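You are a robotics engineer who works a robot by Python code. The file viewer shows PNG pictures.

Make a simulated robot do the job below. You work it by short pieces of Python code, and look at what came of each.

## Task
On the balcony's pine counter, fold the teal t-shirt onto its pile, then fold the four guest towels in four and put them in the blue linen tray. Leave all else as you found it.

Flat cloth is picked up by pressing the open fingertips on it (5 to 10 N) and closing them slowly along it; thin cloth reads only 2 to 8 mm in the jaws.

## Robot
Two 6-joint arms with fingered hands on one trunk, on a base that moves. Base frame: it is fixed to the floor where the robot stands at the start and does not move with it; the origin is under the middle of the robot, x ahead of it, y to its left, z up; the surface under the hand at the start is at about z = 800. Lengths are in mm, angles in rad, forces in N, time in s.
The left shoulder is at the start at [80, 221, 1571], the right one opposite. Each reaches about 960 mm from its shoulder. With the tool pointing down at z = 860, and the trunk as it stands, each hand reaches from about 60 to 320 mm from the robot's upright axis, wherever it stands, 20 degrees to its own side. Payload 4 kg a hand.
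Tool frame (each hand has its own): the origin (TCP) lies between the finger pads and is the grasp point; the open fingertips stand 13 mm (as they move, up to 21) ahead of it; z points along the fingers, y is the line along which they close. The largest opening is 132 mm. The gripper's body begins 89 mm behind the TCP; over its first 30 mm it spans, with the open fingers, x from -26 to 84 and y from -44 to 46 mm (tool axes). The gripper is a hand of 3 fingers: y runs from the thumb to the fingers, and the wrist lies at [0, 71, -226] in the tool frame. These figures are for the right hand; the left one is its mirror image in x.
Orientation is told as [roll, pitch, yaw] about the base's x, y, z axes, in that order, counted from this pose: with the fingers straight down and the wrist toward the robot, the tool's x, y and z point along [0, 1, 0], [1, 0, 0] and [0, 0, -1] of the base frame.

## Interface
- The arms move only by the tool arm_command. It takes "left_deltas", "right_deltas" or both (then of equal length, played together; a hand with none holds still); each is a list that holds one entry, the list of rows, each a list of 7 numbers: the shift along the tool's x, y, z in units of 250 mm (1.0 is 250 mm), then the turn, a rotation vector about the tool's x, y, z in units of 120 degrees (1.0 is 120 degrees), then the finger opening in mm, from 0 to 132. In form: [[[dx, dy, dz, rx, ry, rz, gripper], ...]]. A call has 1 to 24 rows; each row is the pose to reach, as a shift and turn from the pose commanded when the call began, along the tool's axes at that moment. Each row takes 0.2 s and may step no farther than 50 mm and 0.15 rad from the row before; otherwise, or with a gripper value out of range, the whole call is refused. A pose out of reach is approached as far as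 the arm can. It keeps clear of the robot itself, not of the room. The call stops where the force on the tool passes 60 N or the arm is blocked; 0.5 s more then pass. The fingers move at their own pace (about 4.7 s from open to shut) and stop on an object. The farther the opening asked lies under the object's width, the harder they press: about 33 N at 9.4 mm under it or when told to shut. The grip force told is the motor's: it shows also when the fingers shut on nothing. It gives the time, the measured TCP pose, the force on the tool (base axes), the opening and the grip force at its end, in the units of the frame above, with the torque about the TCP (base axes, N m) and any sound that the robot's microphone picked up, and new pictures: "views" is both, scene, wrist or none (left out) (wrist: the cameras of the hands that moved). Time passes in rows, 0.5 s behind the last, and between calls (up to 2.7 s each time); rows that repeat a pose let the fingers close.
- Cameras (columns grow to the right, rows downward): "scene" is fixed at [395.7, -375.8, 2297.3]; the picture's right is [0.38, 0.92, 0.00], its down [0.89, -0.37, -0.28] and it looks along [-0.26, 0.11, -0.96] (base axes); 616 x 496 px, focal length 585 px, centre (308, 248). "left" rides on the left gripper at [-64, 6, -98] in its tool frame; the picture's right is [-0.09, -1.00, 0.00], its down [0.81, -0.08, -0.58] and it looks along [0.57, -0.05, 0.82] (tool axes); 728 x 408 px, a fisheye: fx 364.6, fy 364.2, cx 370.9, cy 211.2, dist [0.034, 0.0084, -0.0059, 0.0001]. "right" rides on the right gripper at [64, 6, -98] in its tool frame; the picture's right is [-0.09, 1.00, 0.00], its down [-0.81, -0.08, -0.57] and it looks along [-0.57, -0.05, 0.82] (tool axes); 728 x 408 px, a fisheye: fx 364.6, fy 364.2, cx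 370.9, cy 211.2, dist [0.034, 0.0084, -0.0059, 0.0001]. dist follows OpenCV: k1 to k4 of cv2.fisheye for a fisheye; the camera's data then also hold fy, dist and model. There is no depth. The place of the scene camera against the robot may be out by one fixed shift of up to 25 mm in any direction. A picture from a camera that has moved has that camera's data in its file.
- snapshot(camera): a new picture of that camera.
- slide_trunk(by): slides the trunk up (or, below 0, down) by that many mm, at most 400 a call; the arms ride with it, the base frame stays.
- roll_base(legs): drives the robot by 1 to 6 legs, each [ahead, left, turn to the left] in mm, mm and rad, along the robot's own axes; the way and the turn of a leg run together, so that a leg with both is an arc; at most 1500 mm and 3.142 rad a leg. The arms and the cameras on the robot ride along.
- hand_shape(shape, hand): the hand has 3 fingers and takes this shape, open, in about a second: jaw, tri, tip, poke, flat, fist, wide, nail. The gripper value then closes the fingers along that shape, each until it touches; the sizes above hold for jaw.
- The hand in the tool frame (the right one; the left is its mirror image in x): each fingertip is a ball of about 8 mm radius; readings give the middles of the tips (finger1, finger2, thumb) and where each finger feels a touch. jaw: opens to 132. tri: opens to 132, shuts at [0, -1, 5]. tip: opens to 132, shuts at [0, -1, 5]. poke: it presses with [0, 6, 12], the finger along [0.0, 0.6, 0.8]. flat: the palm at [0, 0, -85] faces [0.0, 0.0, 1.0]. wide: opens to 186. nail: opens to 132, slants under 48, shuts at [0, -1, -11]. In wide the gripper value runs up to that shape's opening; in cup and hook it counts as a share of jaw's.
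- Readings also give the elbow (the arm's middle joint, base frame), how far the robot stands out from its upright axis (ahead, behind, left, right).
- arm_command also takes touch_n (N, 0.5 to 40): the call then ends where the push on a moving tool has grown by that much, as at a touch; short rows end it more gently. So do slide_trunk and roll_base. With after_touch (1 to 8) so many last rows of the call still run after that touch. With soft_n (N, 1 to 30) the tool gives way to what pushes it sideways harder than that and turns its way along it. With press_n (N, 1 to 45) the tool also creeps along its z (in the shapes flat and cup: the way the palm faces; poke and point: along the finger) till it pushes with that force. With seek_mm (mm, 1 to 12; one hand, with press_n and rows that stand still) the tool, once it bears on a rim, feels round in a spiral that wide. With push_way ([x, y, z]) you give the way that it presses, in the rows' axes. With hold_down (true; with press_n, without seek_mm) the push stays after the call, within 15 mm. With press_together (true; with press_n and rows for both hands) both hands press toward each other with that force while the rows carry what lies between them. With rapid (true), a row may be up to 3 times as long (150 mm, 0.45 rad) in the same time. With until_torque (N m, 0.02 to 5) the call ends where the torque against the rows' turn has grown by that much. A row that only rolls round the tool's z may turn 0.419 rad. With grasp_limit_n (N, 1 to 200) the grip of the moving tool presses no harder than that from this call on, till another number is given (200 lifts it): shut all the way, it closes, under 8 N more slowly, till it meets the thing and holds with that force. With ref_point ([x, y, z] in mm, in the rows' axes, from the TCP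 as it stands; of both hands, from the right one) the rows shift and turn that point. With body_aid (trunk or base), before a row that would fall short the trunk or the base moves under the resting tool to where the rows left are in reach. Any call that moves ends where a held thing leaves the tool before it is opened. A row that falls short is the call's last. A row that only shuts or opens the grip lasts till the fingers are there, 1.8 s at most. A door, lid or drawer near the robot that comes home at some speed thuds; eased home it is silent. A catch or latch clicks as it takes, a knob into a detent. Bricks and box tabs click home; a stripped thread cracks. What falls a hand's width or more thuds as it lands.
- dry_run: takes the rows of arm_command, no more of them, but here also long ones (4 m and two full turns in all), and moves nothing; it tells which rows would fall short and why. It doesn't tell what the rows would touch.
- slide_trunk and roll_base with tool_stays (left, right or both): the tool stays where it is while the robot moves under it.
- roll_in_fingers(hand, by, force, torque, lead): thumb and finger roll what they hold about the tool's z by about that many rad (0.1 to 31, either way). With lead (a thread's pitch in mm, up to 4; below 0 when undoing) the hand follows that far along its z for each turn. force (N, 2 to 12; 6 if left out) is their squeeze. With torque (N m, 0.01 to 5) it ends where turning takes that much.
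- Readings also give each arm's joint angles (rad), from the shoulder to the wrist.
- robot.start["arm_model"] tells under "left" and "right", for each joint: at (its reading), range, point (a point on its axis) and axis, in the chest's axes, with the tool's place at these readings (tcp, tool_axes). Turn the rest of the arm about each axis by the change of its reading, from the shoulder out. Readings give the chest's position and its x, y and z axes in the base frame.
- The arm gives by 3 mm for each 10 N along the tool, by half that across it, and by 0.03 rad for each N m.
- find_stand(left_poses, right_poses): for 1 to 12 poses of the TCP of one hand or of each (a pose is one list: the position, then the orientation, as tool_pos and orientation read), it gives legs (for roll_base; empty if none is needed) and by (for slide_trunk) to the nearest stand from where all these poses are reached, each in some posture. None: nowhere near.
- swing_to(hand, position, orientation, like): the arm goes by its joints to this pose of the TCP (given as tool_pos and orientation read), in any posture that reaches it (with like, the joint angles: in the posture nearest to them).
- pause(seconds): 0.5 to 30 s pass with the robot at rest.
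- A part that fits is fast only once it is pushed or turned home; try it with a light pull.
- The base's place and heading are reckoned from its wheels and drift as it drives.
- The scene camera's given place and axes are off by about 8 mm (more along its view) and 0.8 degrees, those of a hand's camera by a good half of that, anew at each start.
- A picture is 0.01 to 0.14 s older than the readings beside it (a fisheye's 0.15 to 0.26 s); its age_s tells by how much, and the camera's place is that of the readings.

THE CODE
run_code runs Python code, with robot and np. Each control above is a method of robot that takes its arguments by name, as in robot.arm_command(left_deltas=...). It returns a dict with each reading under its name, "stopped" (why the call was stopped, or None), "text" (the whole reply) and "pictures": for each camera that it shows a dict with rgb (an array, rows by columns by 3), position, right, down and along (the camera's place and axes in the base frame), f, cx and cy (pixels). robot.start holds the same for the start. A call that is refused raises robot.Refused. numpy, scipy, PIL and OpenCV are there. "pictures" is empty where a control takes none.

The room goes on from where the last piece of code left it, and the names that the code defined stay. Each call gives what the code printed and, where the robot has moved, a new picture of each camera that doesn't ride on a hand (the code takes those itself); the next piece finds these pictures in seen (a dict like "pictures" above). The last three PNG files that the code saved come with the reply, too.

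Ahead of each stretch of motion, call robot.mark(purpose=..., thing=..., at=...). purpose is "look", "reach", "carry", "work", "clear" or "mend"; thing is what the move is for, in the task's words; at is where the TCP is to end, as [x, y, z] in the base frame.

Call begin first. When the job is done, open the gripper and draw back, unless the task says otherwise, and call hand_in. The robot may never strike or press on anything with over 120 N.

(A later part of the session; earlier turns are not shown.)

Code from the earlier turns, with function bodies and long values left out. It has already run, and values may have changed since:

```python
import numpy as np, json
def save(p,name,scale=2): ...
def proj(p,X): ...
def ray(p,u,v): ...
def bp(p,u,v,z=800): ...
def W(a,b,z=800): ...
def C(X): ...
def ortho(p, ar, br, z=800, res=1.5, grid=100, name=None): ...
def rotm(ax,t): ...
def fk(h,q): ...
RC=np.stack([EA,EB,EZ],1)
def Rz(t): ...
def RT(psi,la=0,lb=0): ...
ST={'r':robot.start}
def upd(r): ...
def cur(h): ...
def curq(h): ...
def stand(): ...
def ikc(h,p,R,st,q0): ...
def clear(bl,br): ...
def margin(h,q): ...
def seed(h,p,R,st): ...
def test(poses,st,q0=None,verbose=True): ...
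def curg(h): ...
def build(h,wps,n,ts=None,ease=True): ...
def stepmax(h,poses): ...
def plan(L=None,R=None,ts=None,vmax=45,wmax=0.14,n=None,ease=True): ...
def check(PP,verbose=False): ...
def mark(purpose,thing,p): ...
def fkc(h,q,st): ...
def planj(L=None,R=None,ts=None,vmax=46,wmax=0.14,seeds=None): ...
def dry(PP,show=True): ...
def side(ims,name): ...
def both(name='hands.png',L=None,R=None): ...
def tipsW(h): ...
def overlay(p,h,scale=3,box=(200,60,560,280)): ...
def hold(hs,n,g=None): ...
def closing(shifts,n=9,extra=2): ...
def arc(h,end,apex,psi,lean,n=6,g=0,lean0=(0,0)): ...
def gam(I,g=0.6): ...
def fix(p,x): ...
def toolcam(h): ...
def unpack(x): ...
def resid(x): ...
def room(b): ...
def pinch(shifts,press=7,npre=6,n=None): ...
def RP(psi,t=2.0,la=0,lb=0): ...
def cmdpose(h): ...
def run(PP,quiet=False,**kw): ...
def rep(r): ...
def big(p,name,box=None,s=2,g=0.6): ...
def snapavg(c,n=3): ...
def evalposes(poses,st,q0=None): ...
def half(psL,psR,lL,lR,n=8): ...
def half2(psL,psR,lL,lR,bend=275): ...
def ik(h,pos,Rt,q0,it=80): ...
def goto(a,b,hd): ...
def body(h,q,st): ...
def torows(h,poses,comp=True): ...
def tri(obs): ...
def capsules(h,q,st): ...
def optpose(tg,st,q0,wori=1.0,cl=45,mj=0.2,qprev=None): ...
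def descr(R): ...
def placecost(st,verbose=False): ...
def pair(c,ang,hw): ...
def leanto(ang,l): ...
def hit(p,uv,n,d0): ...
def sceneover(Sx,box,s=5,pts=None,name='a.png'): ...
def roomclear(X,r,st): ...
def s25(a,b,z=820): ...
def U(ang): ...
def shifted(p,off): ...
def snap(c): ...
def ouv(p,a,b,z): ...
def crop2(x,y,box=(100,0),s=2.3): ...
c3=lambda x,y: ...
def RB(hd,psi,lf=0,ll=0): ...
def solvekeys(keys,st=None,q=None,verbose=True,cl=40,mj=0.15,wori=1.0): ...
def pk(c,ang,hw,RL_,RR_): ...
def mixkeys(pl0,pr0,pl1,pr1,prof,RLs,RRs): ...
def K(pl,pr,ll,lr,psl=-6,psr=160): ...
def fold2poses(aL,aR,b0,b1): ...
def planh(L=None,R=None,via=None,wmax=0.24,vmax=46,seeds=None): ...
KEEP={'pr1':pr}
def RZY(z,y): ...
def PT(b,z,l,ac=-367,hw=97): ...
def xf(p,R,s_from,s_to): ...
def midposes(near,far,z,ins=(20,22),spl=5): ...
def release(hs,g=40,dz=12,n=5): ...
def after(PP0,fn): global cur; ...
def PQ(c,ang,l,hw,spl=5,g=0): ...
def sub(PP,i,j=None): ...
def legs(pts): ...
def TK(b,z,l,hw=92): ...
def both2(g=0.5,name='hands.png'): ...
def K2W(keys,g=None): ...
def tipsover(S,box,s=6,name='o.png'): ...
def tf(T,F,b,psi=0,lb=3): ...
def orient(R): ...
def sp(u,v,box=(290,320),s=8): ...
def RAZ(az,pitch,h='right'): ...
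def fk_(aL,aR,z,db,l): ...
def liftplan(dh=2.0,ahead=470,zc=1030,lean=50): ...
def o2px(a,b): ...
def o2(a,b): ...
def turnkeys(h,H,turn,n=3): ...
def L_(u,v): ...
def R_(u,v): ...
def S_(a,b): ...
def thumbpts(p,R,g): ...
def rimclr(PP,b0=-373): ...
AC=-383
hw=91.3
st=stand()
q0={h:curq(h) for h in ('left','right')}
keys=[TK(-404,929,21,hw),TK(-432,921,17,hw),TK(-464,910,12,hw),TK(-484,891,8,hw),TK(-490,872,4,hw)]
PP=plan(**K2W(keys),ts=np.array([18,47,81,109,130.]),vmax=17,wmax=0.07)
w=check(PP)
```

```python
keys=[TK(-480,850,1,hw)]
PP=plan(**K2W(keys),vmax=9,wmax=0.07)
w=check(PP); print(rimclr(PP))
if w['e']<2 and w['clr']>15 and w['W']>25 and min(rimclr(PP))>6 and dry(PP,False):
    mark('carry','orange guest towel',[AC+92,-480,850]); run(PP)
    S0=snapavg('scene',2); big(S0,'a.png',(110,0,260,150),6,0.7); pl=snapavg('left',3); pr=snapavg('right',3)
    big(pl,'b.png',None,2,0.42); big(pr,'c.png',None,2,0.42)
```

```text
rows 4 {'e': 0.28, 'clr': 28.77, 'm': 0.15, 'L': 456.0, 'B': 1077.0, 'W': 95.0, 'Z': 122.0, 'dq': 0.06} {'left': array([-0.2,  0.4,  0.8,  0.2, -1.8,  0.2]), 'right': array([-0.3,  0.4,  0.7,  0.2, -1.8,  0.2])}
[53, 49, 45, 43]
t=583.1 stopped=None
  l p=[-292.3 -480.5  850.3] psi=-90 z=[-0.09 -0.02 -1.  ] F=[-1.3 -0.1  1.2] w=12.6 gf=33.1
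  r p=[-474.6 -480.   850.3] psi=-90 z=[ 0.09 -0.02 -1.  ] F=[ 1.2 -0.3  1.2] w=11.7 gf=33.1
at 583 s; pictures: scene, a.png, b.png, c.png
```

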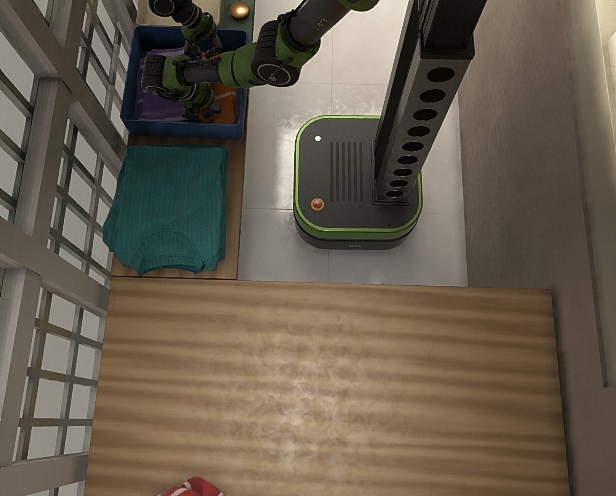

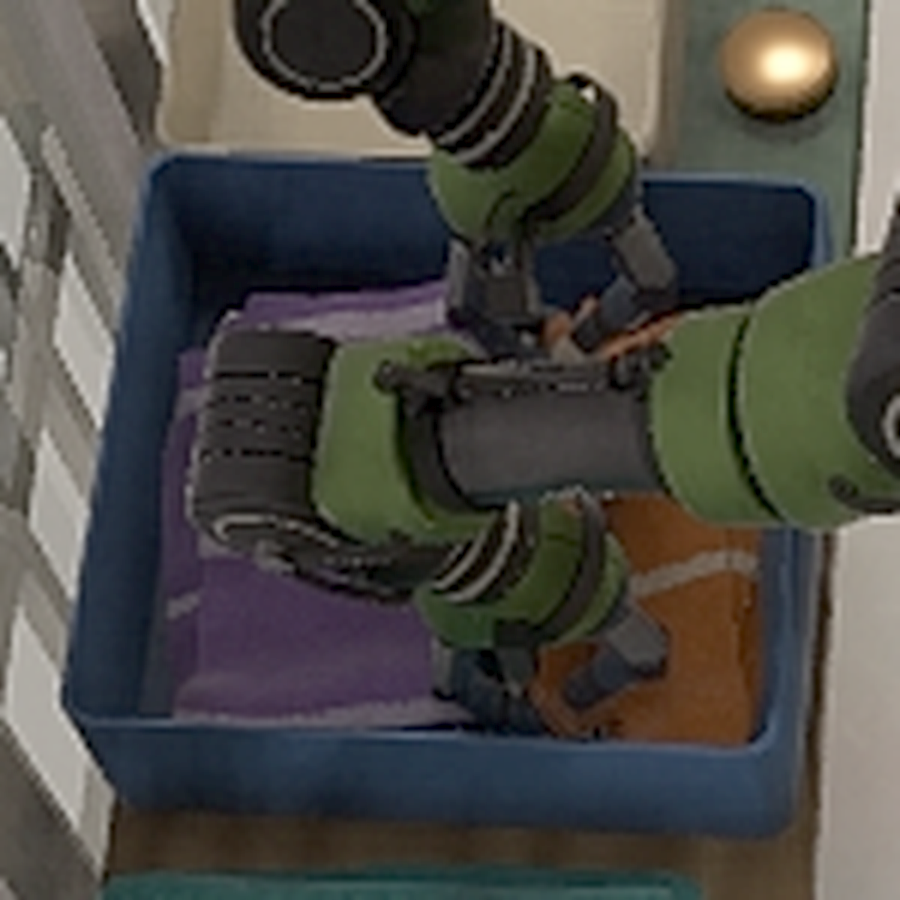

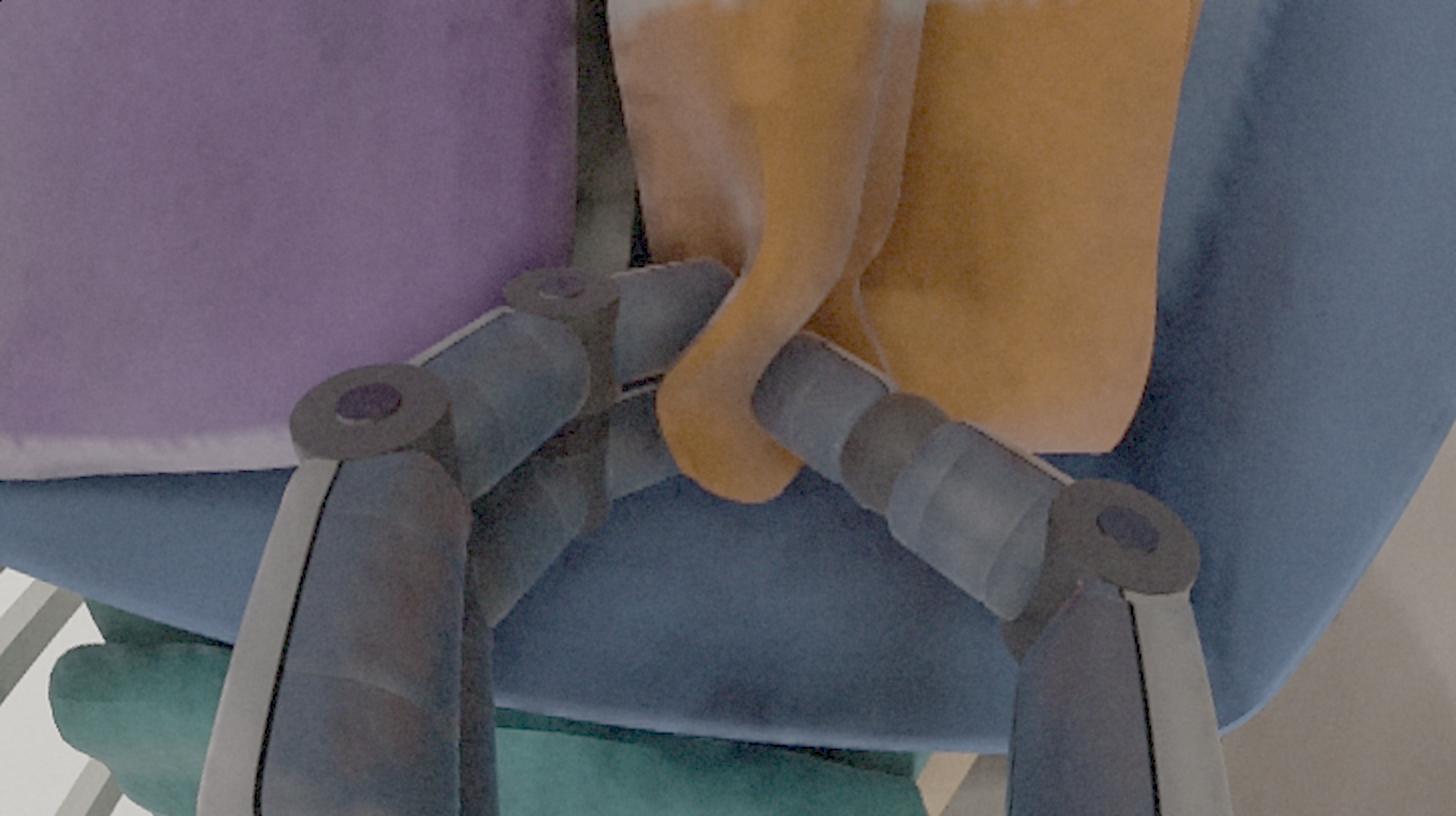

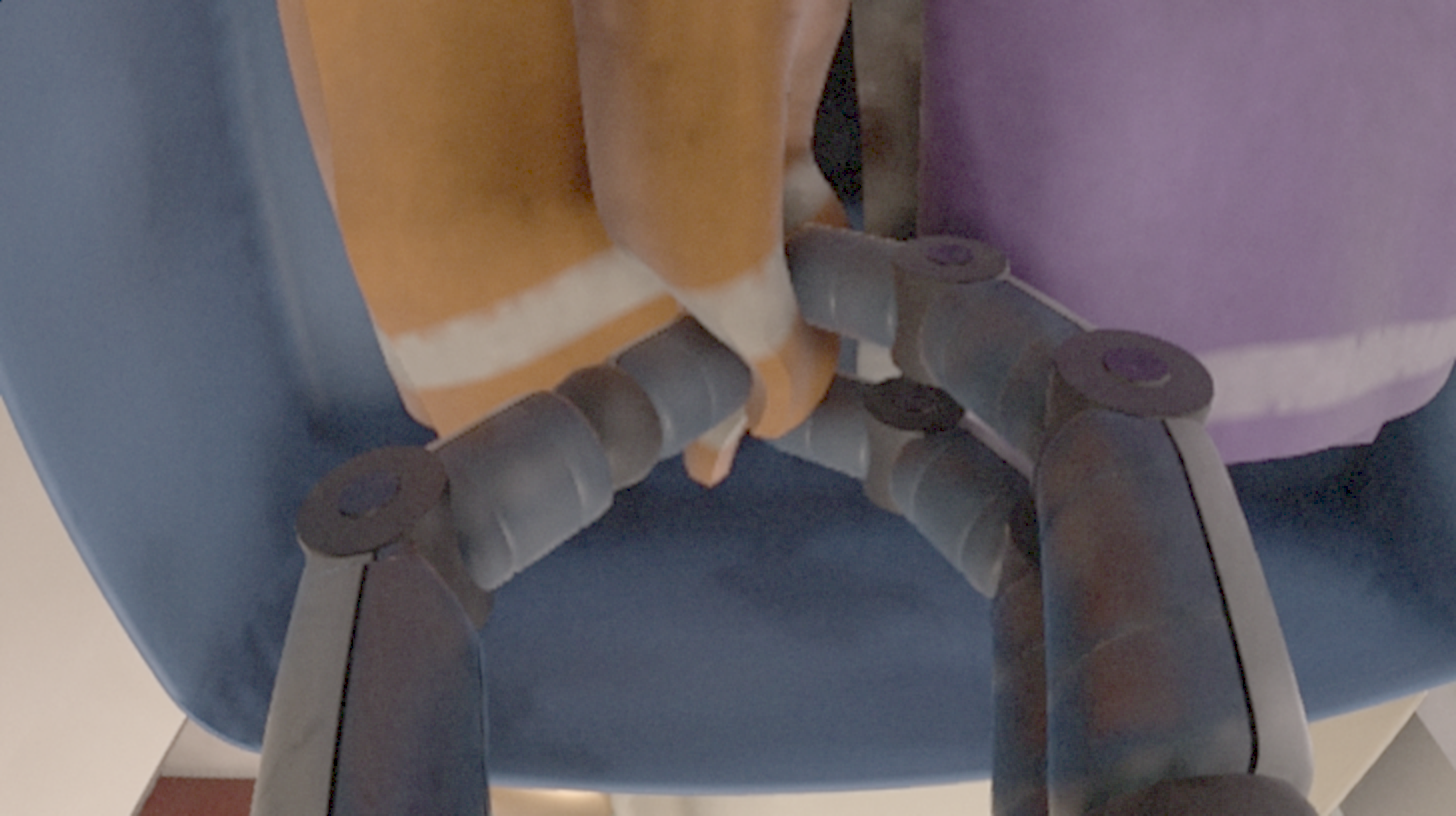

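```python
P0=plan(**K2W([TK(-497,858,2,hw)]),vmax=9)
P1=after(P0,lambda:plan(**K2W([TK(-521,872,6,hw)],38),n=6,ease=False))
PP=after(P1,lambda:plan(**K2W([TK(-520,902,12,94),TK(-495,965,26,110),TK(-470,1010,42,125)],42),vmax=40))
w=check(PP); print(rimclr(PP))
if w['e']<2 and w['clr']>15 and w['W']>25 and dry(PP,False):
    mark('carry','orange guest towel',[AC+92,-497,858]); run(P0,quiet=True); mark('clear','orange guest towel',[AC+125,-470,1010]); run(sub(PP,len(P0['left'])))
    S0=snapavg('scene',3); big(S0,'o.png',(110,0,260,150),6,0.7); both2()
```

```text
rows 17 {'e': 0.23, 'clr': 29.39, 'm': 0.13, 'L': 420.0, 'B': 1064.0, 'W': 74.0, 'Z': 124.0, 'dq': 0.28} {'left': array([-0.2, -0.2,  2. ,  0.1, -1.7,  0.2]), 'right': array([-0.3, -0.2,  1.9,  0.1, -1.7,  0.2])}
[48, 55, 60, 54, 58, 62, 65, 69, 73, 72, 73, 78, 83, 94, 102, 107, 111]
t=587.6 stopped=None
  l p=[-257.1 -470.4 1010.6] psi=-90 z=[-0.09 -0.66 -0.74] F=[-2.2  1.4  0.8] w=40.8 gf=0.1
  r p=[-509.1 -469.  1010. ] psi=-90 z=[ 0.09 -0.67 -0.74] F=[ 1.   0.4 -0.1] w=41.7 gf=0.0
at 588 s; pictures: scene, o.png, hands.png
```

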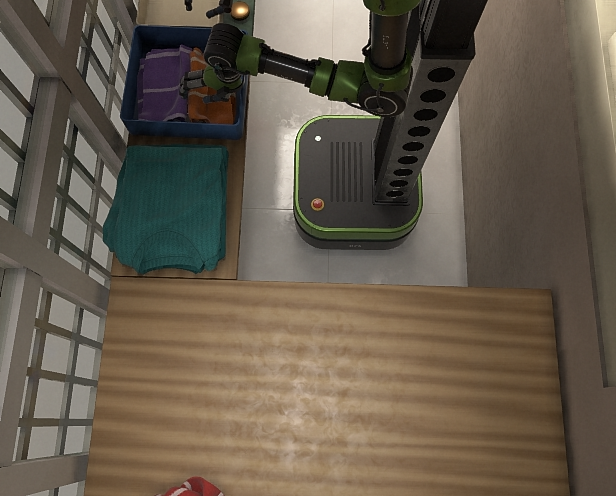

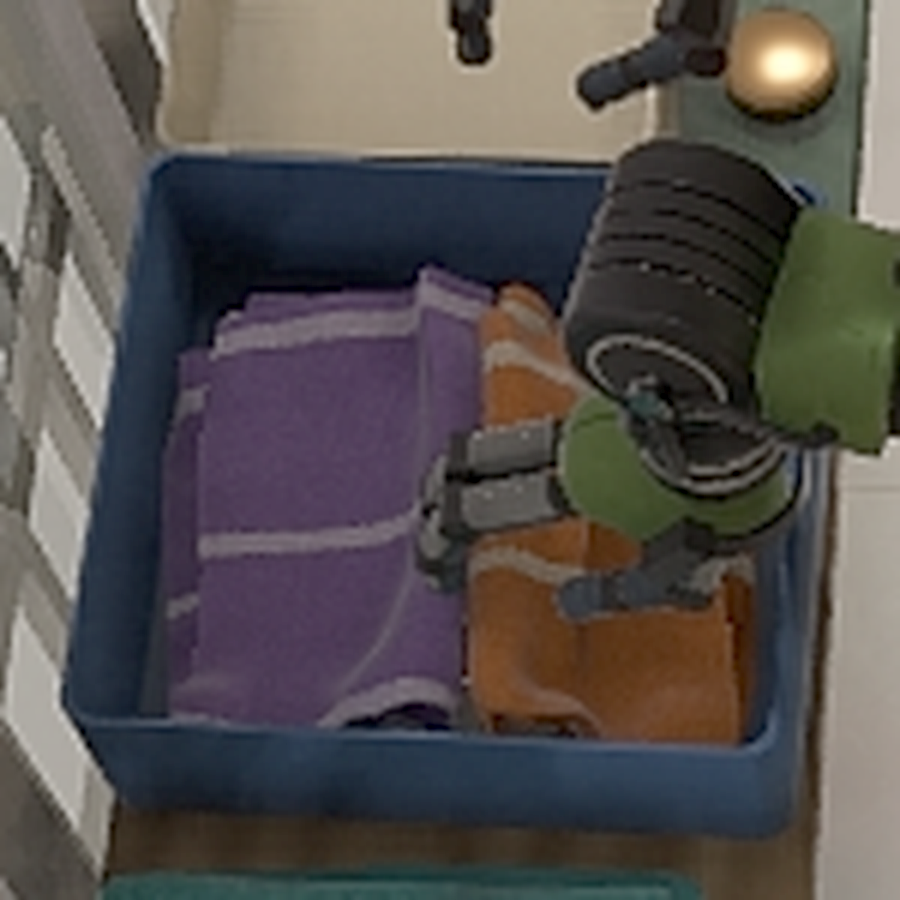

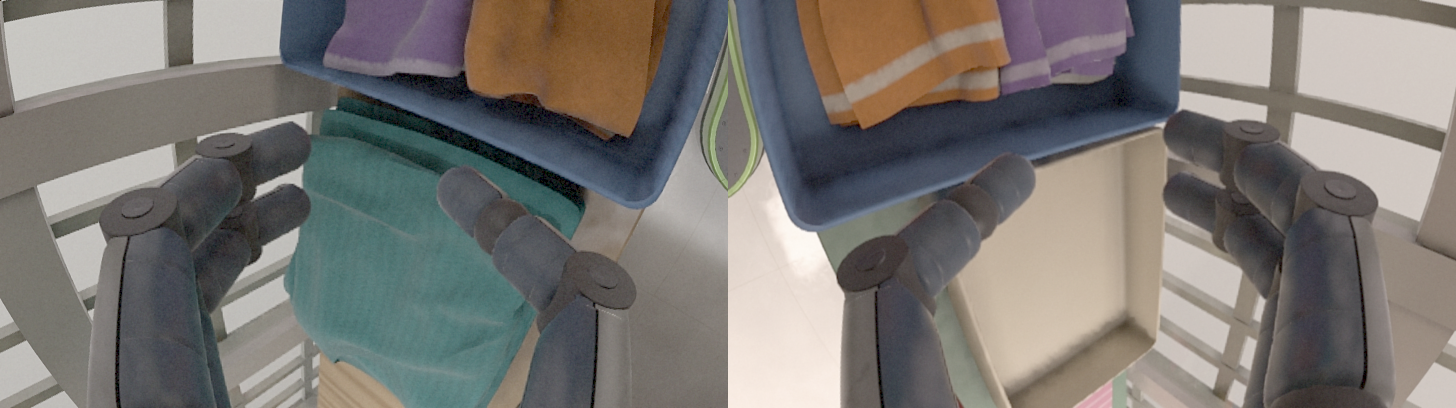

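```python
pl=snapavg('left',4); pr=snapavg('right',4); S0=snapavg('scene',6)
big(pl,'a.png',(260,0,728,210),3,0.5); big(pr,'b.png',(0,0,470,210),3,0.5); big(S0,'o.png',(125,30,245,135),9,0.55)
```

```text
at 588 s; pictures: a.png, b.png, o.png
```

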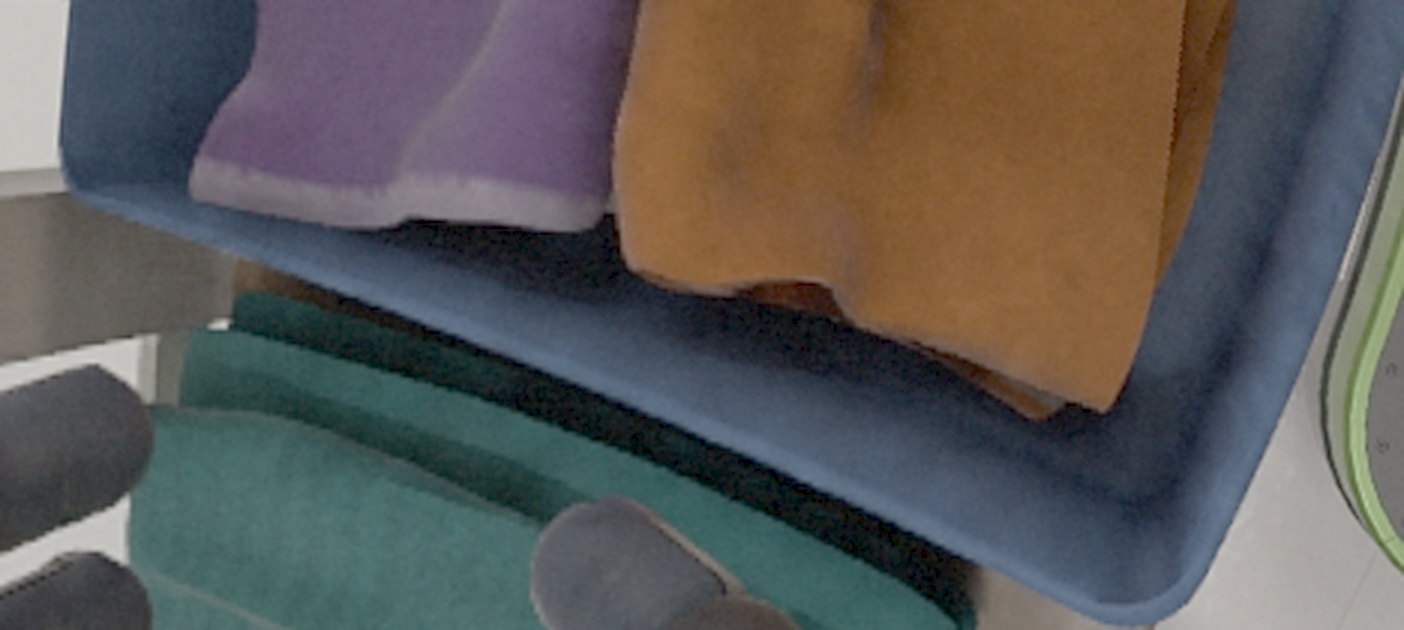

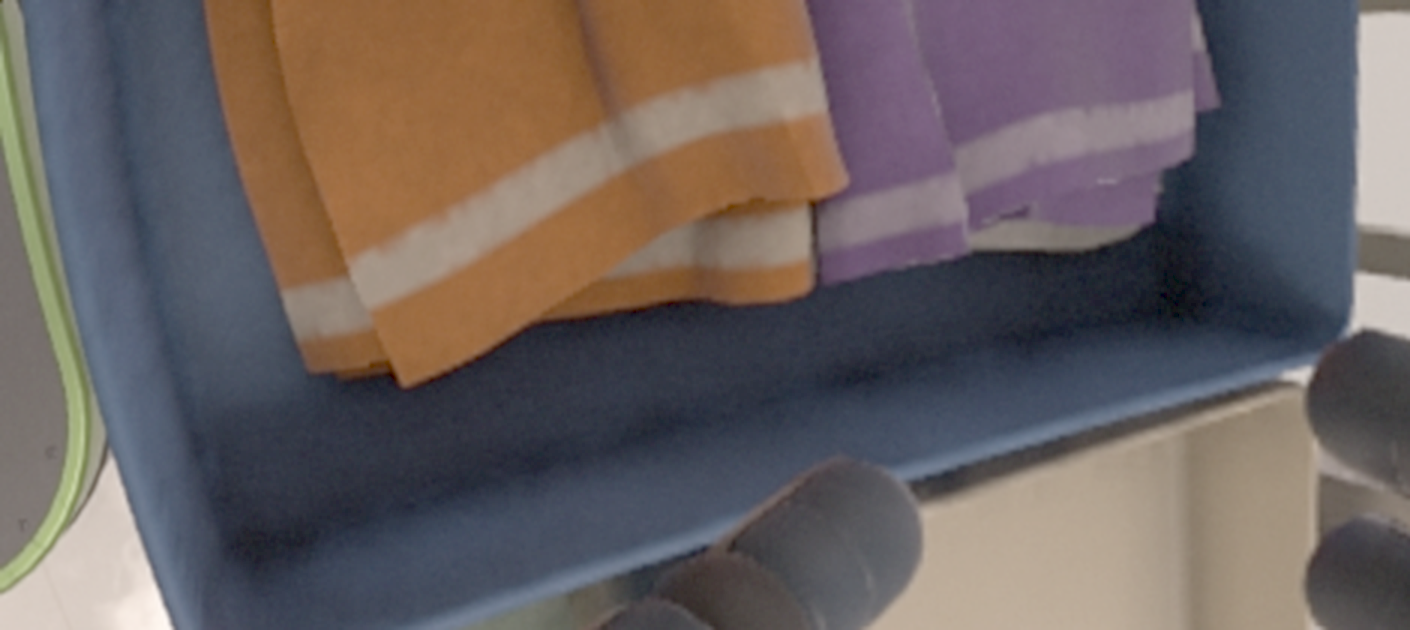

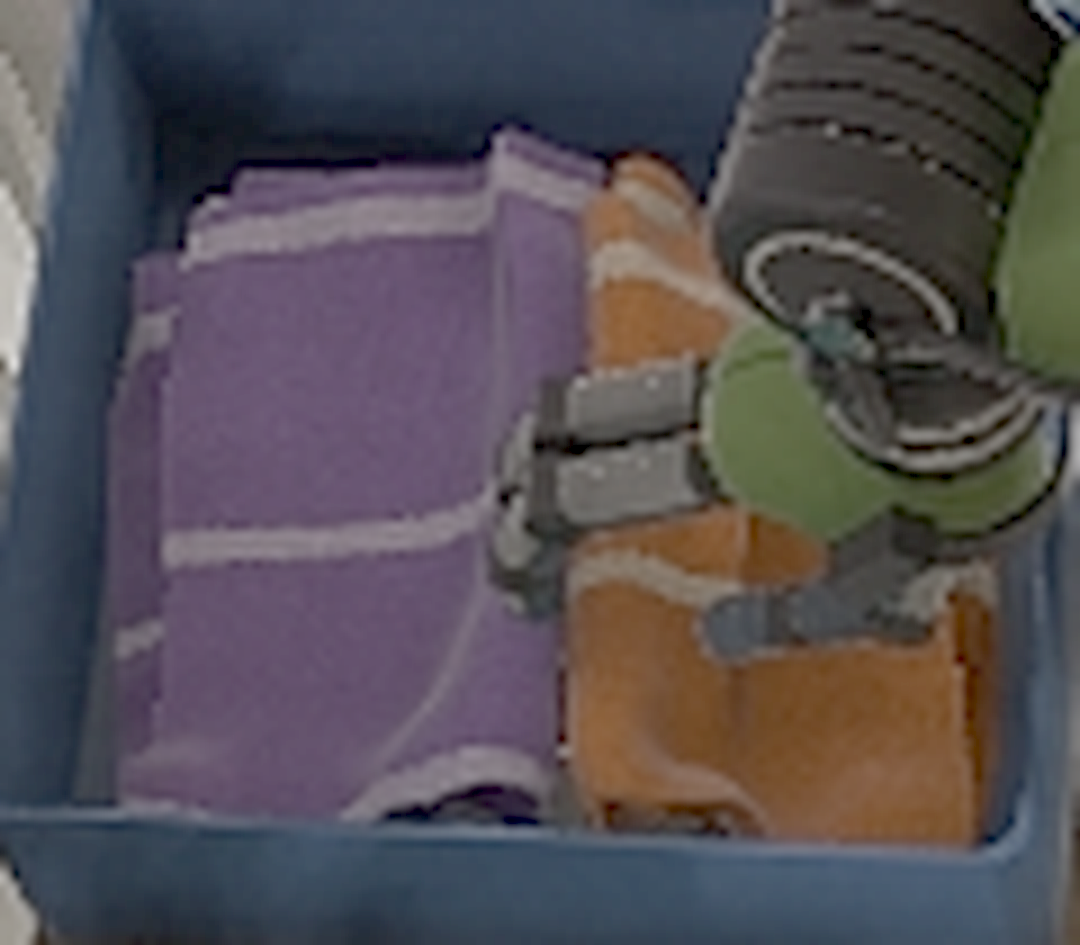

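```python
sp=lambda u,v:(125+u/9,30+v/9); lp=lambda u,v:(260+u/3,v/3); rp=lambda u,v:(u/3,v/3)
print('purple hump R end',tri([(S0,sp(503,130)),(pr,rp(968,250))]))
print('purple hump R stripe',tri([(S0,sp(495,178)),(pr,rp(958,197))]))
print('purple crease R stripe',tri([(S0,sp(590,200)),(pr,rp(822,225))]))
print('purple far R stripe',tri([(S0,sp(185,250)),(pr,rp(1193,113))]))
print('purple L hump',tri([(S0,sp(470,750)),(pl,lp(460,178))]),tri([(S0,sp(400,745)),(pl,lp(410,150))]))
print('purple L far',tri([(S0,sp(120,805)),(pl,lp(195,165))]))
print('orange crease R stripe',tri([(S0,sp(592,262)),(pr,rp(820,88))]))
print('orange L crease',tri([(S0,sp(590,795)),(pl,lp(630,265))]))
```

```text
purple hump R end (array([-508.4, -561.1,  847.2]), [0.6, 0.6])
purple hump R stripe (array([-494.5, -563.5,  842.2]), [0.6, 0.6])
purple crease R stripe (array([-497.3, -534.4,  824.8]), [3.7, 3.7])
purple far R stripe (array([-480.7, -666.4,  825.6]), [2.9, 2.9])
purple L hump (array([-281.9, -550.2,  872. ]), [4.4, 4.4]) (array([-286. , -571.9,  865.3]), [3.2, 3.2])
purple L far (array([-269.7, -656.7,  857.9]), [4.6, 4.6])
orange crease R stripe (array([-460.7, -527.5,  847.2]), [2.4, 2.4])
orange L crease (array([-271.1, -512.6,  860.4]), [0.3, 0.3])
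at 588 s; pictures: none, as the robot has not moved
```

```python
print(KEEP.keys())
for k,v in KEEP.items():
    if isinstance(v,dict) and 'rgb' in v:
        uv=ouv(v,745,-460,815); print(k,C(v['position']).round(),uv.round())
p2=KEEP['pl2']; big(p2,'a.png',None,2,0.6)
```

```text
dict_keys(['pr1', 'pl2', 'off2', 'pl3', 'pr3'])
pr1 [ 320. -356. 1107.] [ 584. -112.]
pl2 [ 596.  -66. 1057.] [ 98. 104.]
pl3 [ 456. -167. 1103.] [339. -47.]
pr3 [ 408. -233. 1102.] [410.  15.]
at 588 s; pictures: a.png
```

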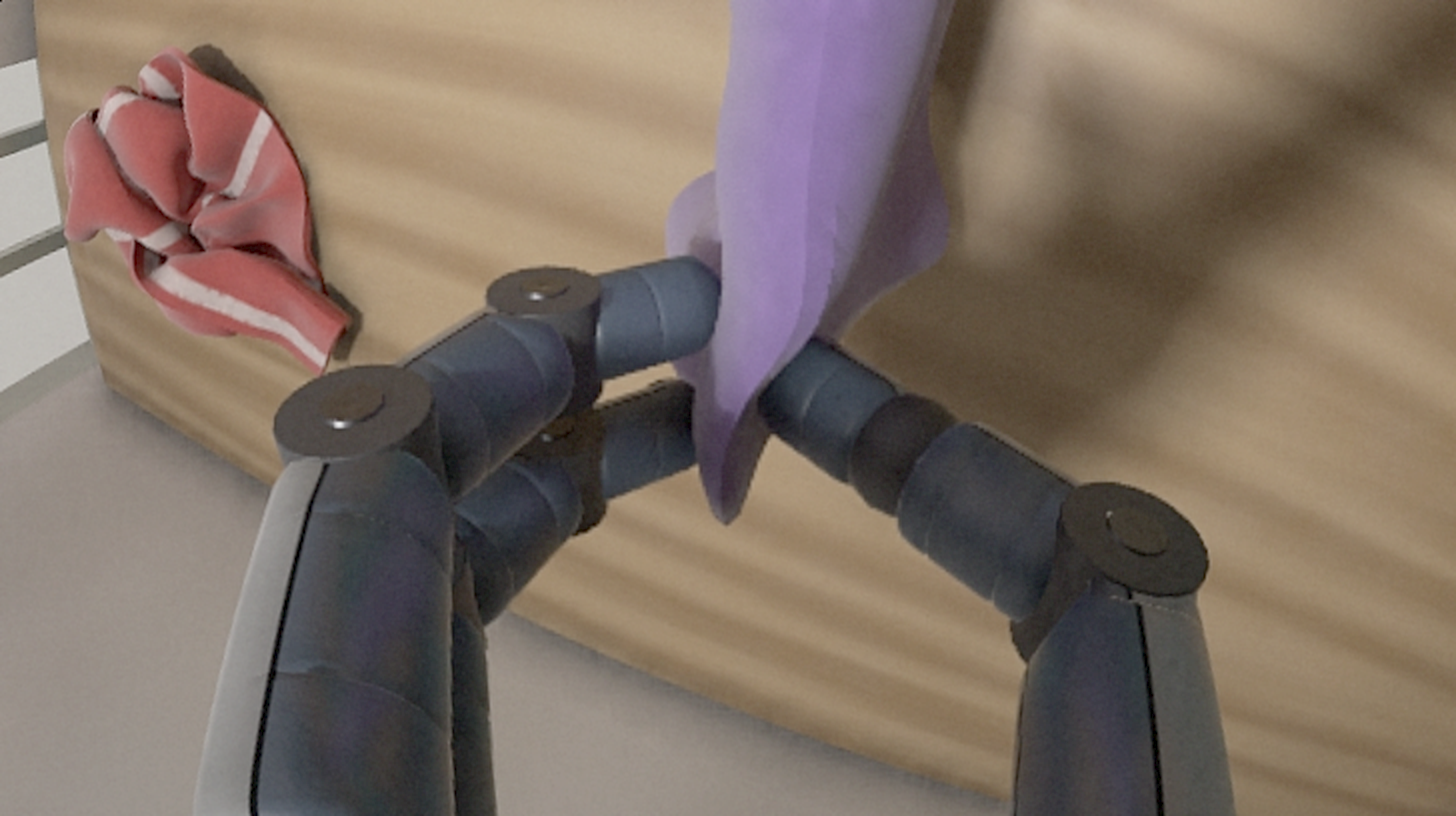

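```python
big(p2,'a.png',(20,10,200,200),6,0.7)
side([big(KEEP['pl3'],None,(290,0,370,70),8,0.6),big(KEEP['pr3'],None,(380,0,480,110),7,0.6)],'b.png')
gam(ortho(p2,(620,880),(-640,-280),815,0.35,20),0.7).save('o.png'); print(KEEP['off2'])
```

```text
[  6.5 -10.    0. ]
at 588 s; pictures: a.png, b.png, o.png
```

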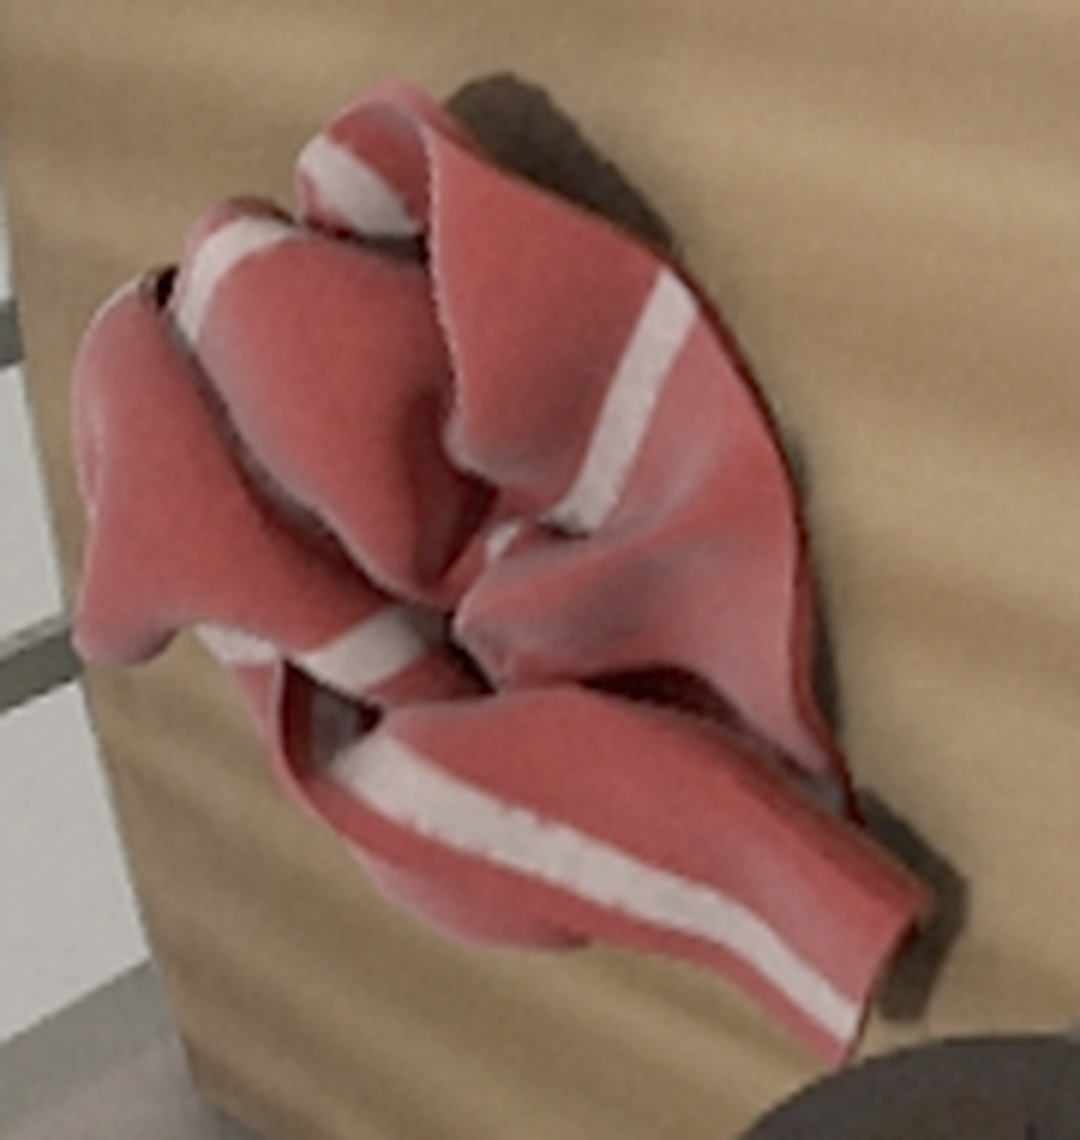

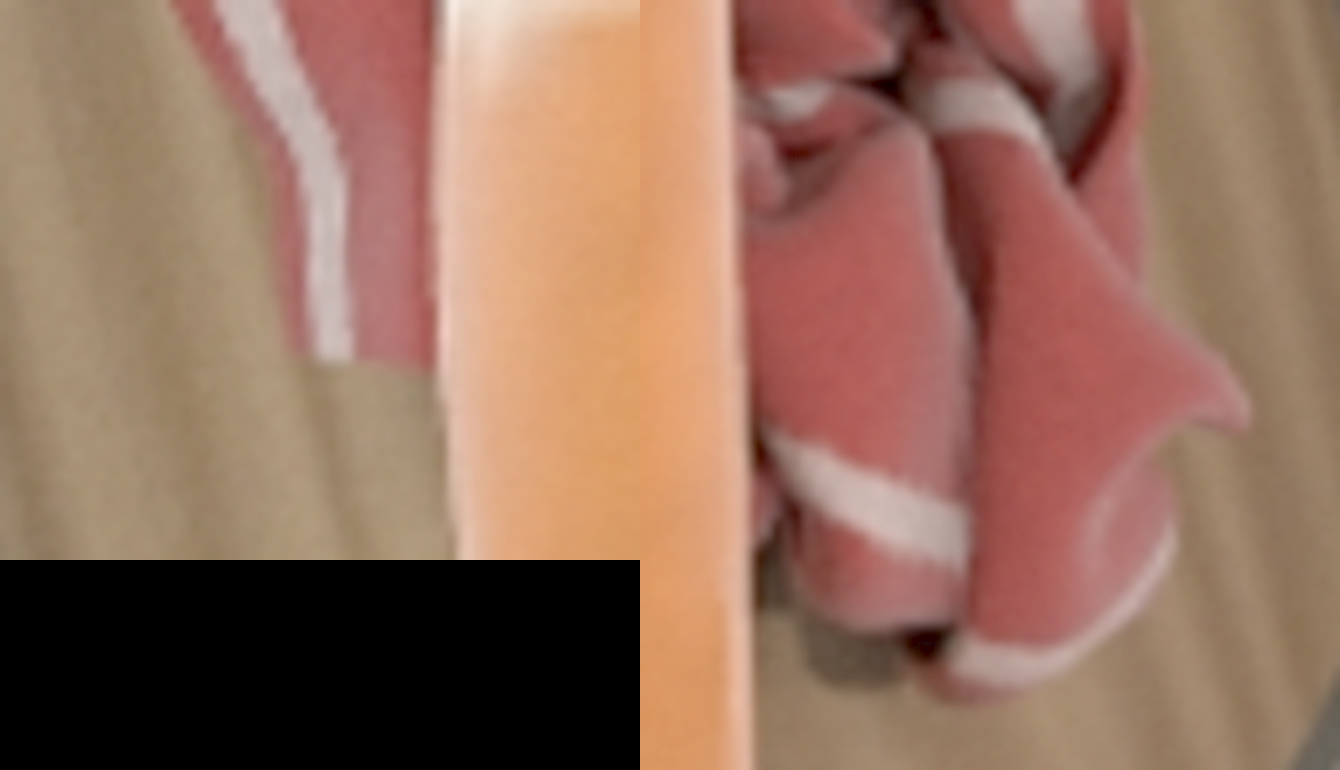

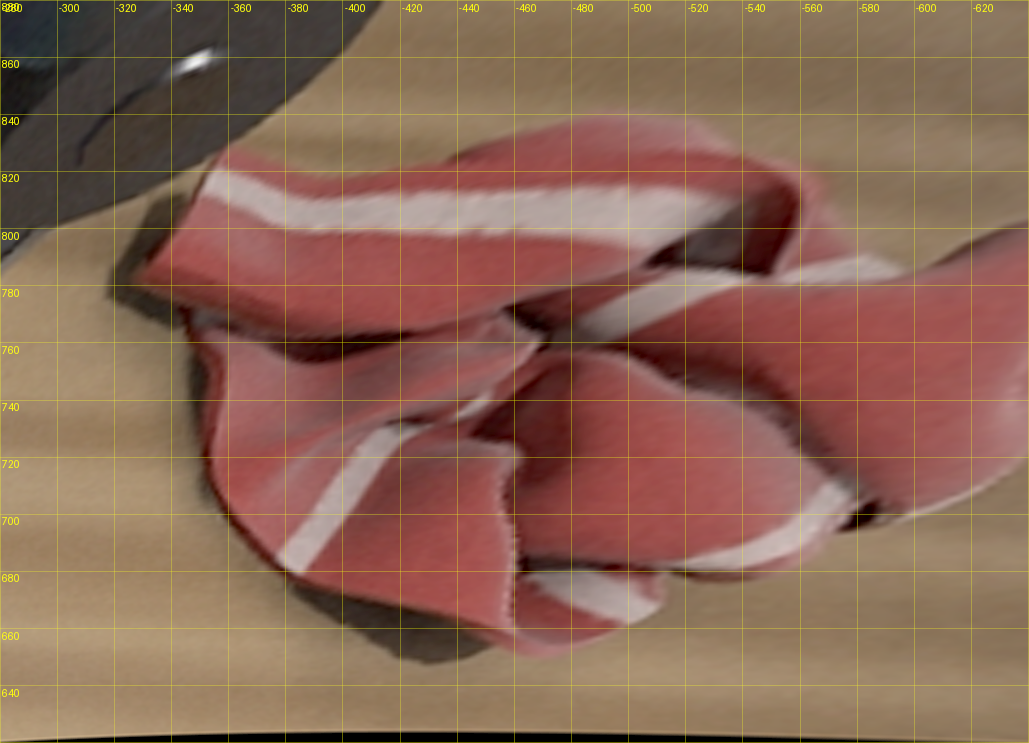

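```python
def camat(pic,h,p,R):
    p0,R_=cur(h); T_=RC@R@R_.T@RC.T; q=dict(pic)
    q['position']=RC@np.array(p,float)+T_@(pic['position']-RC@p0)
    for k in ('right','down','along'): q[k]=T_@pic[k]
    return q
RgO=np.array([[0.40732092,0.41561026,0.81323907],[0.74333324,-0.66821115,-0.03081477],[0.53060848,0.61705913,-0.5811133]])
RlO=np.array([[-0.10263125,0.75172662,0.65143988],[0.37790996,0.63526081,-0.67351894],[-0.92013634,0.17706153,-0.34928259]])
cR=camat(pr,'right',(440,-119.6,867.7),RgO); cL=camat(pl,'left',(361.04,27.74,1106.4),RlO)
p3=KEEP['pl3']; P2=lambda u,v:(20+u/6,10+v/6)
print('corner',tri([(p2,P2(838,1063)),(p3,(327.3,43.8))]),tri([(p2,P2(838,1063)),(cR,(180+1228/3,206/3))]),tri([(p2,P2(838,1063)),(cL,(344,50))]))
print('stripe',tri([(p2,P2(850,1025)),(p3,(290+335/8,360/8))]),tri([(p2,P2(850,1025)),(cR,(180+1220/3,210/3))]))
print('bend',tri([(p2,P2(922,905)),(cR,(180+1190/3,232/3))]),tri([(p2,P2(922,905)),(cL,(348.5,61))]))
print('kink',tri([(p2,P2(735,930)),(p3,(290+315/8,175/8))]))
print('long edge stripe2',tri([(p2,P2(680,285)),(cL,(816/2,131/2))]))
```

```text
corner (array([ 839.4, -374.8,  801.3]), [0.8, 0.8]) (array([ 827.4, -361.2,  815.4]), [1.7, 1.7]) (array([ 854.7, -393.7,  785.7]), [0.6, 0.6])
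stripe (array([ 826. , -365.6,  804.6]), [0.5, 0.5]) (array([ 817.8, -356. ,  814.5]), [1.1, 1.1])
bend (array([ 792.8, -343.9,  804.8]), [2.2, 2.2]) (array([ 801.5, -354.3,  794. ]), [1.2, 1.2])
kink (array([ 812.2, -394.3,  807.7]), [0.1, 0.1])
long edge stripe2 (array([ 687.8, -405.2,  798. ]), [1.2, 1.2])
at 588 s; pictures: none, as the robot has not moved
```

```python
for SP in [(140,-52,-10,1586),(140,-52,-10,1500),(140,-52,-10,1420),(140,-45,-25,1500)]:
    print(SP)
    for nm,p,R in [('p180 l0',(812,-385,815),RP(180,2)),('p180 l25',(812,-385,825),RP(180,25)),('p160 l20',(812,-385,825),RP(160,20)),('p0 l2',(805,-385,815),RP(0,2)),('p0 l20',(805,-385,815),RP(0,20)),('p-70 l35',(805,-375,825),RP(-70,35)),('p-90 l35',(805,-375,825),RP(-90,35)),('hover',(770,-320,890),RT(0,-30,0))]:
        print('  ',nm,end=' '); test([{'right':(np.array(p,float),R)}],SP)
```

```text
(140, -52, -10, 1586)
   p180 l0 r [ 812 -385  815] e=64 q=[-0.   0.8  0.2  0.9 -0.1  2.1] m=0.17 {'L': 663, 'B': 85, 'W': 232, 'Z': 177}
   p180 l25 r [ 812 -385  825] e=99 q=[-0.   0.7  0.4  0.1 -0.5  2.9] m=0.10 {'L': 663, 'B': 148, 'W': 243, 'Z': 150}
   p160 l20 r [ 812 -385  825] e=89 q=[-0.   0.6  0.4 -0.2 -0.5 -2.8] m=0.17 {'L': 663, 'B': 151, 'W': 237, 'Z': 147}
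   p0 l2 r [ 805 -385  815] e=117 q=[-0.   0.7  0.4 -0.1 -1.4 -0.1] m=0.37 {'L': 663, 'B': 189, 'W': 278, 'Z': 139}
   p0 l20 r [ 805 -385  815] e=81 q=[-0.   0.6  0.4 -0.1 -1.2 -0.1] m=0.37 {'L': 663, 'B': 180, 'W': 274, 'Z': 118}
   p-70 l35 r [ 805 -375  825] e=69 q=[-0.1  0.6  0.4  0.2 -0.9  1. ] m=0.37 {'L': 663, 'B': 168, 'W': 291, 'Z': 116}
   p-90 l35 r [ 805 -375  825] e=80 q=[-0.1  0.6  0.4  0.2 -0.8  1.3] m=0.37 {'L': 663, 'B': 156, 'W': 289, 'Z': 124}
   hover r [ 770 -320  890] e=0 q=[-0.1  0.6  0.5 -0.  -1.3 -0.1] m=0.48 {'L': 663, 'B': 161, 'W': 322, 'Z': 147}
(140, -52, -10, 1500)
   p180 l0 r [ 812 -385  815] e=15 q=[ 0.   0.7  0.4  0.2 -0.4  2.8] m=0.21 {'L': 663, 'B': 107, 'W': 231, 'Z': 97}
   p180 l25 r [ 812 -385  825] e=59 q=[-0.   0.8  0.4  0.1 -0.7  2.9] m=0.06 {'L': 663, 'B': 115, 'W': 238, 'Z': 120}
   p160 l20 r [ 812 -385  825] e=47 q=[-0.   0.8  0.4 -0.1 -0.7 -2.9] m=0.11 {'L': 663, 'B': 117, 'W': 231, 'Z': 118}
   p0 l2 r [ 805 -385  815] e=77 q=[-0.   0.8  0.4 -0.1 -1.6 -0.1] m=0.37 {'L': 663, 'B': 156, 'W': 272, 'Z': 116}
   p0 l20 r [ 805 -385  815] e=36 q=[-0.   0.7  0.4 -0.1 -1.4 -0.1] m=0.37 {'L': 663, 'B': 147, 'W': 266, 'Z': 93}
   p-70 l35 r [ 805 -375  825] e=24 q=[-0.1  0.7  0.4  0.1 -1.1  1.1] m=0.37 {'L': 663, 'B': 129, 'W': 291, 'Z': 90}
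   p-90 l35 r [ 805 -375  825] e=39 q=[-0.1  0.8  0.2  0.1 -1.   1.4] m=0.17 {'L': 663, 'B': 117, 'W': 290, 'Z': 96}
   hover r [ 770 -320  890] e=0 q=[-0.1  0.5  1.  -0.  -1.7 -0.1] m=0.33 {'L': 663, 'B': 161, 'W': 322, 'Z': 147}
(140, -52, -10, 1420)
   p180 l0 r [ 812 -385  815] e=0 q=[ 0.   0.6  0.8  0.2 -0.8  2.9] m=0.12 {'L': 663, 'B': 93, 'W': 229, 'Z': 87}
   p180 l25 r [ 812 -385  825] e=29 q=[-0.   0.9  0.4  0.1 -0.9  3. ] m=0.04 {'L': 663, 'B': 91, 'W': 234, 'Z': 102}
   p160 l20 r [ 812 -385  825] e=17 q=[-0.   0.9  0.4 -0.1 -0.9 -2.9] m=0.09 {'L': 663, 'B': 91, 'W': 226, 'Z': 100}
   p0 l2 r [ 805 -385  815] e=48 q=[-0.   0.9  0.4 -0.1 -1.8 -0.1] m=0.24 {'L': 663, 'B': 116, 'W': 267, 'Z': 103}
   p0 l20 r [ 805 -385  815] e=3 q=[-0.   1.   0.2 -0.1 -1.4 -0.1] m=0.17 {'L': 663, 'B': 66, 'W': 253, 'Z': 126}
   p-70 l35 r [ 805 -375  825] e=0 q=[-0.1  0.7  0.6  0.1 -1.4  1.2] m=0.58 {'L': 663, 'B': 104, 'W': 291, 'Z': 76}
   p-90 l35 r [ 805 -375  825] e=4 q=[-0.1  1.   0.2  0.1 -1.1  1.5] m=0.17 {'L': 663, 'B': 38, 'W': 288, 'Z': 129}
   hover r [ 770 -320  890] e=0 q=[-0.1  0.5  1.3 -0.  -1.9 -0.1] m=0.09 {'L': 663, 'B': 161, 'W': 322, 'Z': 147}
(140, -45, -25, 1500)
   p180 l0 r [ 812 -385  815] e=55 q=[-0.3  0.7  0.4  0.3 -0.4  2.8] m=0.24 {'L': 658, 'B': 140, 'W': 237, 'Z': 117}
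   p180 l25 r [ 812 -385  825] e=96 q=[-0.3  0.8  0.4  0.1 -0.6  2.9] m=0.07 {'L': 658, 'B': 150, 'W': 243, 'Z': 138}
   p160 l20 r [ 812 -385  825] e=85 q=[-0.3  0.8  0.4 -0.1 -0.6 -2.9] m=0.15 {'L': 658, 'B': 152, 'W': 236, 'Z': 135}
   p0 l2 r [ 805 -385  815] e=114 q=[-0.3  0.8  0.4 -0.1 -1.5 -0.1] m=0.37 {'L': 658, 'B': 191, 'W': 279, 'Z': 126}
   p0 l20 r [ 805 -385  815] e=74 q=[-0.3  0.8  0.4 -0.1 -1.3 -0.1] m=0.37 {'L': 658, 'B': 180, 'W': 273, 'Z': 106}
   p-70 l35 r [ 805 -375  825] e=62 q=[-0.4  0.8  0.4  0.1 -1.   1. ] m=0.37 {'L': 658, 'B': 167, 'W': 291, 'Z': 104}
   p-90 l35 r [ 805 -375  825] e=75 q=[-0.4  0.8  0.4  0.2 -1.   1.4] m=0.37 {'L': 658, 'B': 156, 'W': 290, 'Z': 111}
   hover r [ 770 -320  890] e=0 q=[-0.4  0.8  0.5 -0.  -1.5 -0.1] m=0.51 {'L': 658, 'B': 161, 'W': 322, 'Z': 147}
at 588 s; pictures: none, as the robot has not moved
```

```python
G=[('p180 l0',(812,-385,815),RP(180,2)),('p180 l25',(812,-385,825),RP(180,25)),('p150 l20',(812,-385,825),RP(150,20)),('p0 l2',(805,-385,815),RP(0,2)),('p0 l20',(805,-385,815),RP(0,20)),('p-60 l35',(805,-375,825),RP(-60,35)),('p-85 l35',(805,-375,825),RP(-85,35)),('hover',(770,-320,890),RT(0,-35,0))]
print([g_[0] for g_ in G])
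for hd in (0,10,20):
    for zt in (1480,1430,1380):
        SP=(152,-52,hd,zt); out=[]
        for nm,p,R in G:
            q,e=seed('right',np.array(p,float),R,SP); out.append((int(round(e)),round(float(margin('right',q)),2)))
        print(SP,out)
print(robot.start['arm_model']['right'])
```

```text
['p180 l0', 'p180 l25', 'p150 l20', 'p0 l2', 'p0 l20', 'p-60 l35', 'p-85 l35', 'hover']
(152, -52, 0, 1480) [(0, 0.2), (23, 0.08), (10, 0.27), (41, 0.32), (0, 0.39), (0, 0.64), (0, 0.48), (0, 0.26)]
(152, -52, 0, 1430) [(0, 0.15), (3, 0.08), (0, 0.24), (23, 0.19), (0, 0.25), (0, 0.45), (0, 0.56), (0, 0.12)]
(152, -52, 0, 1380) [(0, 0.11), (0, 0.05), (0, 0.21), (6, 0.17), (0, 0.07), (0, 0.3), (0, 0.39), (6, 0.0)]
(152, -52, 10, 1480) [(0, 0.24), (12, 0.13), (0, 0.2), (23, 0.27), (0, 0.35), (0, 0.55), (0, 0.65), (0, 0.23)]
(152, -52, 10, 1430) [(0, 0.19), (0, 0.1), (0, 0.17), (3, 0.17), (0, 0.16), (0, 0.39), (0, 0.47), (0, 0.09)]
(152, -52, 10, 1380) [(0, 0.16), (0, 0.09), (0, 0.16), (23, 0.0), (0, 0.01), (0, 0.24), (0, 0.32), (16, 0.0)]
(152, -52, 20, 1480) [(0, 0.32), (0, 0.17), (0, 0.12), (8, 0.25), (0, 0.29), (0, 0.5), (0, 0.58), (0, 0.22)]
(152, -52, 20, 1430) [(0, 0.26), (0, 0.15), (0, 0.11), (0, 0.03), (0, 0.12), (0, 0.34), (0, 0.41), (0, 0.07)]
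(152, -52, 20, 1380) [(0, 0.22), (0, 0.14), (0, 0.09), (53, 0.0), (9, 0.0), (0, 0.2), (0, 0.27), (22, 0.0)]
{'at': [0.28676, 0.62273, 0.0, 0.71541, -0.20159, -2.0073, -0.3084], 'range': [[-1.8675, 1.8675], [-1.15192, 2.16421], [0.0, 0.0], [0.03491, 2.56563], [-2.86234, 2.86234], [-2.00713, 2.00713], [-3.00197, 3.00197]], 'point': [[77.1, -219.7, 101.8], [77.3, -219.8, -1.8], [140.4, -238.4, -93.1], [317.1, -290.6, -283.8], [411.0, -318.3, -345.8], [628.1, -382.3, -399.0], [583.3, -382.3, -452.8]], 'axis': [[0.0017, -0.0007, -1.0], [-0.2829, -0.9592, 0.0001], [0.0, 0.0, 0.0], [-0.2829, -0.9592, 0.0001], [0.9337, -0.2754, -0.2289], [-0.2332, -0.9527, 0.1951], [-0.641, -0.0003, -0.7675]], 'slides': [False, False, False, False, False, False, False], 'tcp': [557.9, -382.4, -624.8], 'tool_axes': [[0.0001, 1.0, -0.0005], [1.0, -0.0001, 0.0023], [0.0023, -0.0005, -1.0]]}
at 588 s; pictures: none, as the robot has not moved
```

```python
q0={h:curq(h) for h in ('left','right')}
for s in [(-230,0,-48,1586),(-40,-50,-8,1586),(152,-52,12,1586),(152,-52,12,1460)]:
    print(s,{h:room(body(h,q0[h],s)) for h in q0})
mark('reach','red guest towel',[634,-77,1010])
r=upd(robot.roll_base(legs=legs([(-230,0,-48),(-40,-50,-8),(150,-52,12)]))); rep(r); print(stand())
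OFF=np.array([6.5,-14,0.]); S0=snapavg('scene',3); pr=snapavg('right',3); KEEP['pr4']=pr
big(pr,'a.png',None,2,0.7); tipsover(S0,(300,380,560,496),4,'b.png')
```

```text
(-230, 0, -48, 1586) {'left': {'L': 245, 'B': 763, 'W': 428, 'Z': 252}, 'right': {'L': 564, 'B': 952, 'W': 249, 'Z': 251}}
(-40, -50, -8, 1586) {'left': {'L': 204, 'B': 509, 'W': 655, 'Z': 252}, 'right': {'L': 580, 'B': 539, 'W': 360, 'Z': 251}}
(152, -52, 12, 1586) {'left': {'L': 199, 'B': 372, 'W': 788, 'Z': 252}, 'right': {'L': 444, 'B': 312, 'W': 375, 'Z': 251}}
(152, -52, 12, 1460) {'left': {'L': 199, 'B': 372, 'W': 788, 'Z': 126}, 'right': {'L': 444, 'B': 312, 'W': 375, 'Z': 125}}
t=594.0 stopped=None
  l p=[ 556.4  221.4 1011.1] psi=18 z=[ 0.66  0.11 -0.74] F=[-0.  -2.1  1.2] w=40.8 gf=0.0
  r p=[ 630.6  -19.4 1010.3] psi=17 z=[ 0.61  0.29 -0.74] F=[-0.9  0.7  0.4] w=41.7 gf=0.2 
(np.float64(148.0817692410678), np.float64(-35.20212519770847), np.float64(15.276449954985322), np.float64(1585.7))
at 594 s; pictures: scene, a.png, b.png
```

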